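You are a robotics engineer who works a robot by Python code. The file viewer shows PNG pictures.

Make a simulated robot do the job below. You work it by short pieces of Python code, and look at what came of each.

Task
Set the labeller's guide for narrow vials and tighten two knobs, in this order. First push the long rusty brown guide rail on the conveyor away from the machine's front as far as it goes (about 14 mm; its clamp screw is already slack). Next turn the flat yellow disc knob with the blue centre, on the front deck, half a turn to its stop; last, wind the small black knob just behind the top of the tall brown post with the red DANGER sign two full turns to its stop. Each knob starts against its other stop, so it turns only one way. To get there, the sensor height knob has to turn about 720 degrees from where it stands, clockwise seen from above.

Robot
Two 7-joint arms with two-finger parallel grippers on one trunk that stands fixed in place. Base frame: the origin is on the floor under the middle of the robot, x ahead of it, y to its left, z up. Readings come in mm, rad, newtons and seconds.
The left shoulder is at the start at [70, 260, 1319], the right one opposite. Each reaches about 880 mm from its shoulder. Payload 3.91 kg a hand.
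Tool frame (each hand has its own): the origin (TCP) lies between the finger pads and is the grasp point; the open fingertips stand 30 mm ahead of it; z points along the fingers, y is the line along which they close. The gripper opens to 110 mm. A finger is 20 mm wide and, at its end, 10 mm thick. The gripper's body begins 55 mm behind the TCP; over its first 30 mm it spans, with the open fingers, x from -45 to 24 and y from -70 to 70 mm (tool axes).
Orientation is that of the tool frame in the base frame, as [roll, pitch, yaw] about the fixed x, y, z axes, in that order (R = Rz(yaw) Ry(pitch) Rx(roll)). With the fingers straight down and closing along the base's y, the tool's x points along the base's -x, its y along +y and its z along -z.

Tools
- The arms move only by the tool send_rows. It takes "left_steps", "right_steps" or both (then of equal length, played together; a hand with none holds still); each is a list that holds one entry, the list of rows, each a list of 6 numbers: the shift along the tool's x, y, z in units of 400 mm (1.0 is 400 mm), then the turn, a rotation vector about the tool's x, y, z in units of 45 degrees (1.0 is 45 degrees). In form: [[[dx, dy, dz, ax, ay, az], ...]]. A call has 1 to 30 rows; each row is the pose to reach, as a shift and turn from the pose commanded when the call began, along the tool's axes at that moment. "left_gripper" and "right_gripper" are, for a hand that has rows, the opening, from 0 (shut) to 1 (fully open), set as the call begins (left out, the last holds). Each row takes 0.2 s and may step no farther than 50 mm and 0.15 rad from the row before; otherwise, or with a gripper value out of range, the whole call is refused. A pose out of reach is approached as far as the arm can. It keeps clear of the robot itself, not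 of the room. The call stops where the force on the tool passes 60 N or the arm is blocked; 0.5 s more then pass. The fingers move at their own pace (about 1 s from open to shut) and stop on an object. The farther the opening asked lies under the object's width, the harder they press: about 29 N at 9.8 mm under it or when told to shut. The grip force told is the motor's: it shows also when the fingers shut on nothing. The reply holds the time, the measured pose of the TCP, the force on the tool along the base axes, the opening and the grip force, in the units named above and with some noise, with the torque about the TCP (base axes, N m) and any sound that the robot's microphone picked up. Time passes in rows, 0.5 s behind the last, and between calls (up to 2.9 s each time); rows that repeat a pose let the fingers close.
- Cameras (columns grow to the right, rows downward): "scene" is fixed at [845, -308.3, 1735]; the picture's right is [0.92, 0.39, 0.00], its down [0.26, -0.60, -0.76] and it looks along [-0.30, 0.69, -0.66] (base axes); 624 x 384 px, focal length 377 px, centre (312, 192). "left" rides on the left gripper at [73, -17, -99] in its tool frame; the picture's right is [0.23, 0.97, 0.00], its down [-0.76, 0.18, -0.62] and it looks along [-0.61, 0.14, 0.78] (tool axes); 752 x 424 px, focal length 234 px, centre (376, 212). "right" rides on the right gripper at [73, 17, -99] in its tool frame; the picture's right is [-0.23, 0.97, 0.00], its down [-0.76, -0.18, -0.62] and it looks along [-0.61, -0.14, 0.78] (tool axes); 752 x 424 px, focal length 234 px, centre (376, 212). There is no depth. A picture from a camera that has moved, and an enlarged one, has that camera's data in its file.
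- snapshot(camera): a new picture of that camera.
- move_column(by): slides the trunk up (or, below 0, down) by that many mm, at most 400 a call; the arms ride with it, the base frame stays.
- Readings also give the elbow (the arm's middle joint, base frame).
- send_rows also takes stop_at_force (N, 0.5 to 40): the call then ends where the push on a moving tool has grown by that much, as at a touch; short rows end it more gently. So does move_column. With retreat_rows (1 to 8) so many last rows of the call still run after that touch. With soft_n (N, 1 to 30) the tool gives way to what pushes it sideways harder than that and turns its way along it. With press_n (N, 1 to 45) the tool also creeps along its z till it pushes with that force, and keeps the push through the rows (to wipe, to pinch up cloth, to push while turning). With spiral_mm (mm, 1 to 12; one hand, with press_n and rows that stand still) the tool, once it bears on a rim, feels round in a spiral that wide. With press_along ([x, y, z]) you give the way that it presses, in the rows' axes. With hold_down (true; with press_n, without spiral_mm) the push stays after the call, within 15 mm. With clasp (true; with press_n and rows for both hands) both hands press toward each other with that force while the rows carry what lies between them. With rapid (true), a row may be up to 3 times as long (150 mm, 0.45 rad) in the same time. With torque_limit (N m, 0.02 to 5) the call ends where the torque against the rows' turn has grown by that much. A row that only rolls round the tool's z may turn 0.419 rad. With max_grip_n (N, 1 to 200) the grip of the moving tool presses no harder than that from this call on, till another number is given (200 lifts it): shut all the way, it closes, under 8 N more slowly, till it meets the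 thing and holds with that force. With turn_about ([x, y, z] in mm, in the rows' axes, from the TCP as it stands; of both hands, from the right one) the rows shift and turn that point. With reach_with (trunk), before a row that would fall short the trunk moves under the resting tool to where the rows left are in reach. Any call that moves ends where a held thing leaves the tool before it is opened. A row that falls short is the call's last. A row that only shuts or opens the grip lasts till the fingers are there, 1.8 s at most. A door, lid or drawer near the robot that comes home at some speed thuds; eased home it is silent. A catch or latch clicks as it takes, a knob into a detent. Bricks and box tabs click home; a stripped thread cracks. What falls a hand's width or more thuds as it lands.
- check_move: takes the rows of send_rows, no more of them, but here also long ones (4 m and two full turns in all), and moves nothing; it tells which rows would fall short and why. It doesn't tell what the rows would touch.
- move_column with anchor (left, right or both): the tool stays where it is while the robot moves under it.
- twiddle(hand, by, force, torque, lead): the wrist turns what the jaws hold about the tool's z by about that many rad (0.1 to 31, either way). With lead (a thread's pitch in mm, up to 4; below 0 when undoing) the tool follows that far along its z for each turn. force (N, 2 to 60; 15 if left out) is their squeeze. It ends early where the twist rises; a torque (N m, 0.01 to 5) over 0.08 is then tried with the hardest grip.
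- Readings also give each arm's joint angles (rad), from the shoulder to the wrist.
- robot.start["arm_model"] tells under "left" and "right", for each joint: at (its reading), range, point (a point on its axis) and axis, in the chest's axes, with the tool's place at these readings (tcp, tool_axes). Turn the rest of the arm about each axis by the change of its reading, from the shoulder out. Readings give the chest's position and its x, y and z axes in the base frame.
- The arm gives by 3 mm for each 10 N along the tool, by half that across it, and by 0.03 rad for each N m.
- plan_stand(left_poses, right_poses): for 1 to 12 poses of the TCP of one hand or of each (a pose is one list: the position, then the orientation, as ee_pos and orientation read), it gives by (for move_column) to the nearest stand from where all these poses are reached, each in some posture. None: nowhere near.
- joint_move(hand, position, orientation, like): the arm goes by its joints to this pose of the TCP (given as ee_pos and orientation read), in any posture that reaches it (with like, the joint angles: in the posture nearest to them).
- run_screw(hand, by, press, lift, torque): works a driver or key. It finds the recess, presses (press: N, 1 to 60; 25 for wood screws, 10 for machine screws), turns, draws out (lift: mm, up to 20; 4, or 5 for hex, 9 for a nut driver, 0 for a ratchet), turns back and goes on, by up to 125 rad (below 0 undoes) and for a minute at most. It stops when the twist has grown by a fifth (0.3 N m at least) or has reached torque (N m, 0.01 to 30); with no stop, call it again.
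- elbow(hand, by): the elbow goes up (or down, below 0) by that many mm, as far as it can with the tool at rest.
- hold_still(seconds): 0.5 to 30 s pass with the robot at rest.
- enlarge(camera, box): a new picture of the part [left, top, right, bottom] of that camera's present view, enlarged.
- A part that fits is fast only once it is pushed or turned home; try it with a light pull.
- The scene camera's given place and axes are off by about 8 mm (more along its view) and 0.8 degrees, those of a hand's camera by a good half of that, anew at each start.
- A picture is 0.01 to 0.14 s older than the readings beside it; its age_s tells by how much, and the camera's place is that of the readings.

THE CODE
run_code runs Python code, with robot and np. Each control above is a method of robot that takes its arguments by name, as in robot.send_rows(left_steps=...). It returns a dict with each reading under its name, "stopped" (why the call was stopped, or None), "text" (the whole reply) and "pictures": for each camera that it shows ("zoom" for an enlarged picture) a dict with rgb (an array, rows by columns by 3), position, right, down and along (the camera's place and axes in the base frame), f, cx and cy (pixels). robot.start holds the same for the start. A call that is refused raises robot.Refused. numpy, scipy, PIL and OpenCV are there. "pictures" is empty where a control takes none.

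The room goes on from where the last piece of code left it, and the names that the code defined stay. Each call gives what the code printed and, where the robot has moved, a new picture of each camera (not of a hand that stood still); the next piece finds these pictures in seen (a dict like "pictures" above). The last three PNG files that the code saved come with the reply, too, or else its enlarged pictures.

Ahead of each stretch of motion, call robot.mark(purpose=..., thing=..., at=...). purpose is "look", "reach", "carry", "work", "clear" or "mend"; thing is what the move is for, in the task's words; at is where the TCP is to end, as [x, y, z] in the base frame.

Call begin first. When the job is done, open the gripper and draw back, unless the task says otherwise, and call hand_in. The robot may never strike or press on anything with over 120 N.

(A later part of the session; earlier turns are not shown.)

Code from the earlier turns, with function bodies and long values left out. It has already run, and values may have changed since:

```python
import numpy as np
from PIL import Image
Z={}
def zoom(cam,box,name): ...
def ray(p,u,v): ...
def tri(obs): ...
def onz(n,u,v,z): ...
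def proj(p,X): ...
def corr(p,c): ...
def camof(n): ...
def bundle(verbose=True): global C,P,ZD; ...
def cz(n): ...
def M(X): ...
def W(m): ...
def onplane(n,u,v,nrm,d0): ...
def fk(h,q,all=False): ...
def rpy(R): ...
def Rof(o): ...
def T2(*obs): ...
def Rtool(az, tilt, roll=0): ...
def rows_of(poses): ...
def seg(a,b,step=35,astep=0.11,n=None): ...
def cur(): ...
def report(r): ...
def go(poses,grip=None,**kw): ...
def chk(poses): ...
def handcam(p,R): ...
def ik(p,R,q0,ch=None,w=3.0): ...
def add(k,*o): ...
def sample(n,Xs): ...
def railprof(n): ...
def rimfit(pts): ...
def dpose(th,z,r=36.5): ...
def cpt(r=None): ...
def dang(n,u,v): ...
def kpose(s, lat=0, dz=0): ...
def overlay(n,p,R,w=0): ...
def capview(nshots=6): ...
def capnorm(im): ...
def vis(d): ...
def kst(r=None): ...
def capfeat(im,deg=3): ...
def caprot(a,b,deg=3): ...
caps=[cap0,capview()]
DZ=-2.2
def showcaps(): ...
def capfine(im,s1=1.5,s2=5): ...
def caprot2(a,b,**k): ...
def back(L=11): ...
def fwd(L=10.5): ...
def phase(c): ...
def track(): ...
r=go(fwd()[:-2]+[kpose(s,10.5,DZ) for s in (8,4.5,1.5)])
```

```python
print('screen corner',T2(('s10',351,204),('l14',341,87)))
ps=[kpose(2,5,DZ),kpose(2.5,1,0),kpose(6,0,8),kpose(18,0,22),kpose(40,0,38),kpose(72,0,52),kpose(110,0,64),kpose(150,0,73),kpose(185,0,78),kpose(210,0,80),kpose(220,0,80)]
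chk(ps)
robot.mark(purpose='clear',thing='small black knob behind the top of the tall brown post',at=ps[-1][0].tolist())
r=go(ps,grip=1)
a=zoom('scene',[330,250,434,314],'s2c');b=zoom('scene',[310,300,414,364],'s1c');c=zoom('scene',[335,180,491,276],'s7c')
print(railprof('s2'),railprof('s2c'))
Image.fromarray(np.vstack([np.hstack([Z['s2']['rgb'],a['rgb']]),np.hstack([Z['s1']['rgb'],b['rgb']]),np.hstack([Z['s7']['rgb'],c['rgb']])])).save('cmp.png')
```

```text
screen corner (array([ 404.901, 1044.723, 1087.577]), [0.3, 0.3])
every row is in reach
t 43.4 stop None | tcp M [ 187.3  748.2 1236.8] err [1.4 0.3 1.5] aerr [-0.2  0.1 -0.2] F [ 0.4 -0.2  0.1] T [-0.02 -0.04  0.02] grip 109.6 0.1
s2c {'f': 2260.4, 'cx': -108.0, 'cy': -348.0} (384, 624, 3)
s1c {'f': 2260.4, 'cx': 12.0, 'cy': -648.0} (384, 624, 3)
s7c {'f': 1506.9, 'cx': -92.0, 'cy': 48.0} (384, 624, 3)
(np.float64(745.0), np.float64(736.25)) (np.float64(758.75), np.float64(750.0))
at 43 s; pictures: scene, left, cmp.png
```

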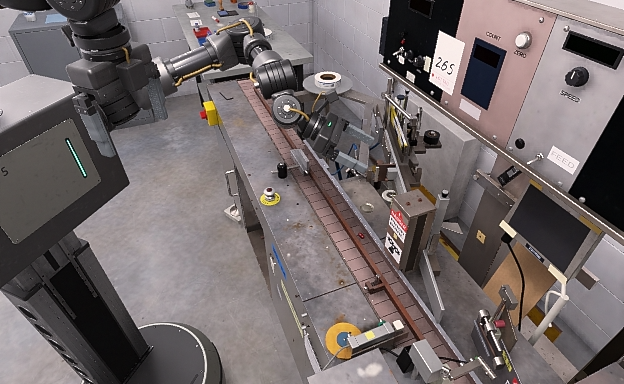

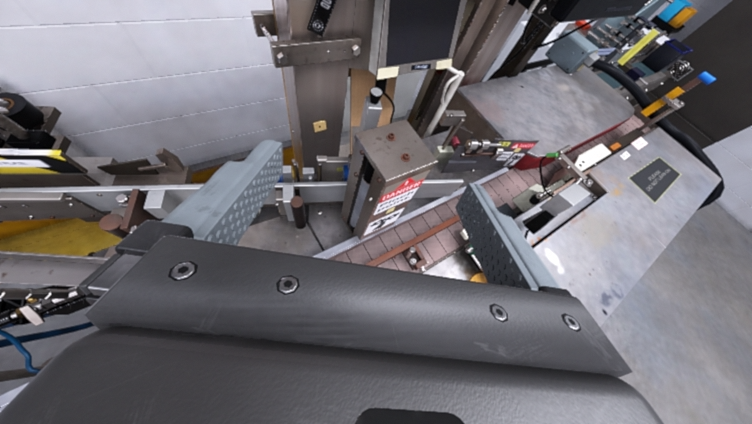

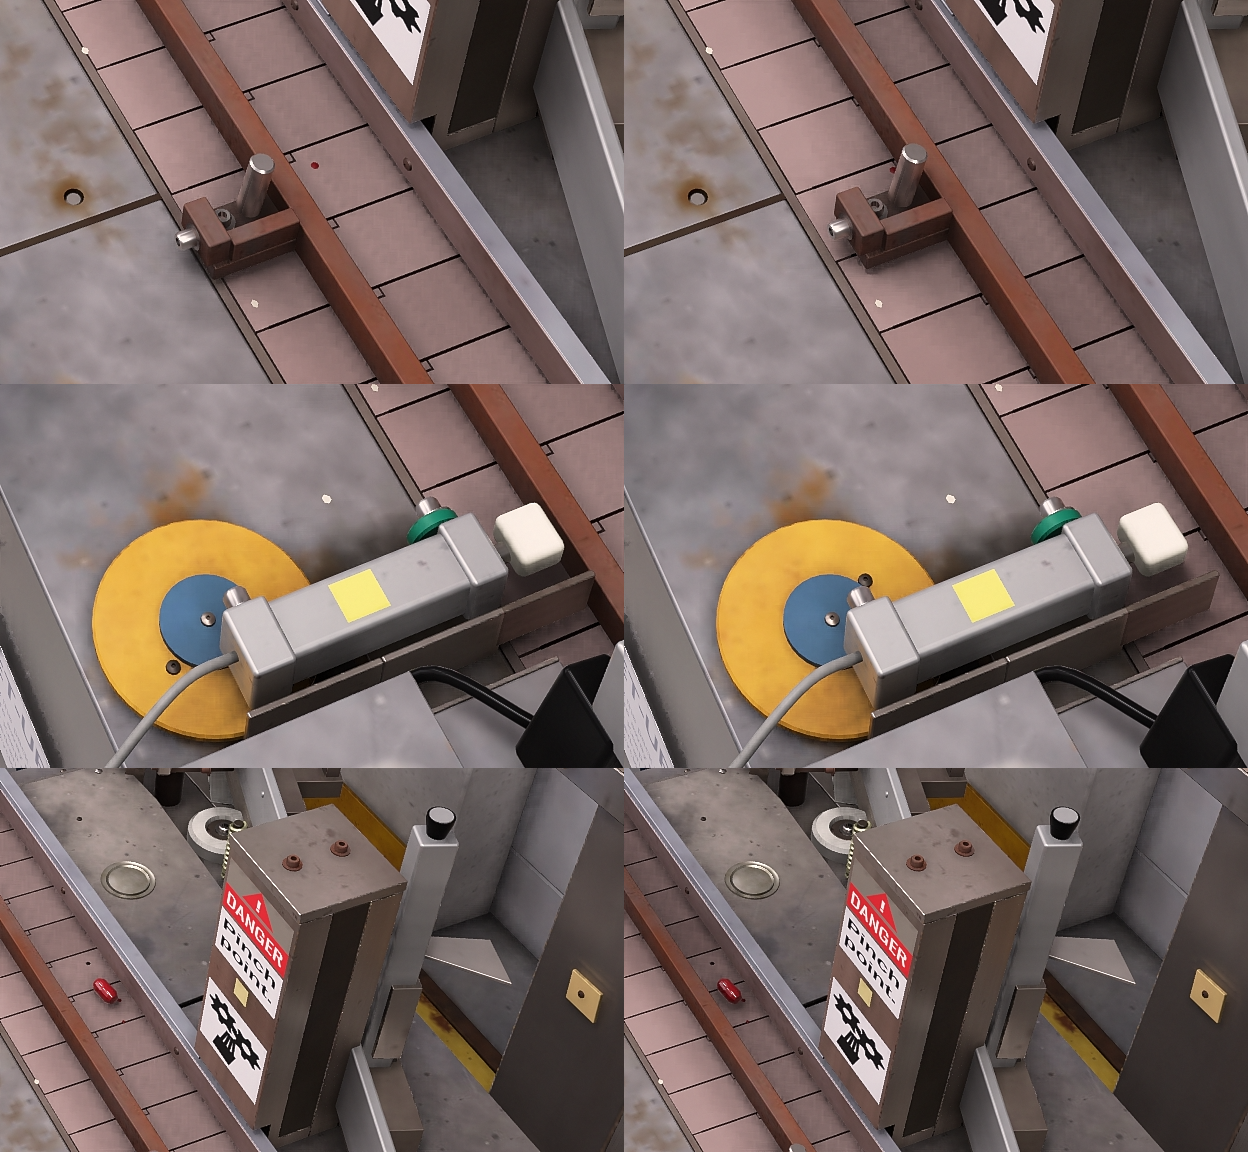

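Request:
hand_in()

```text
Handed in.
```

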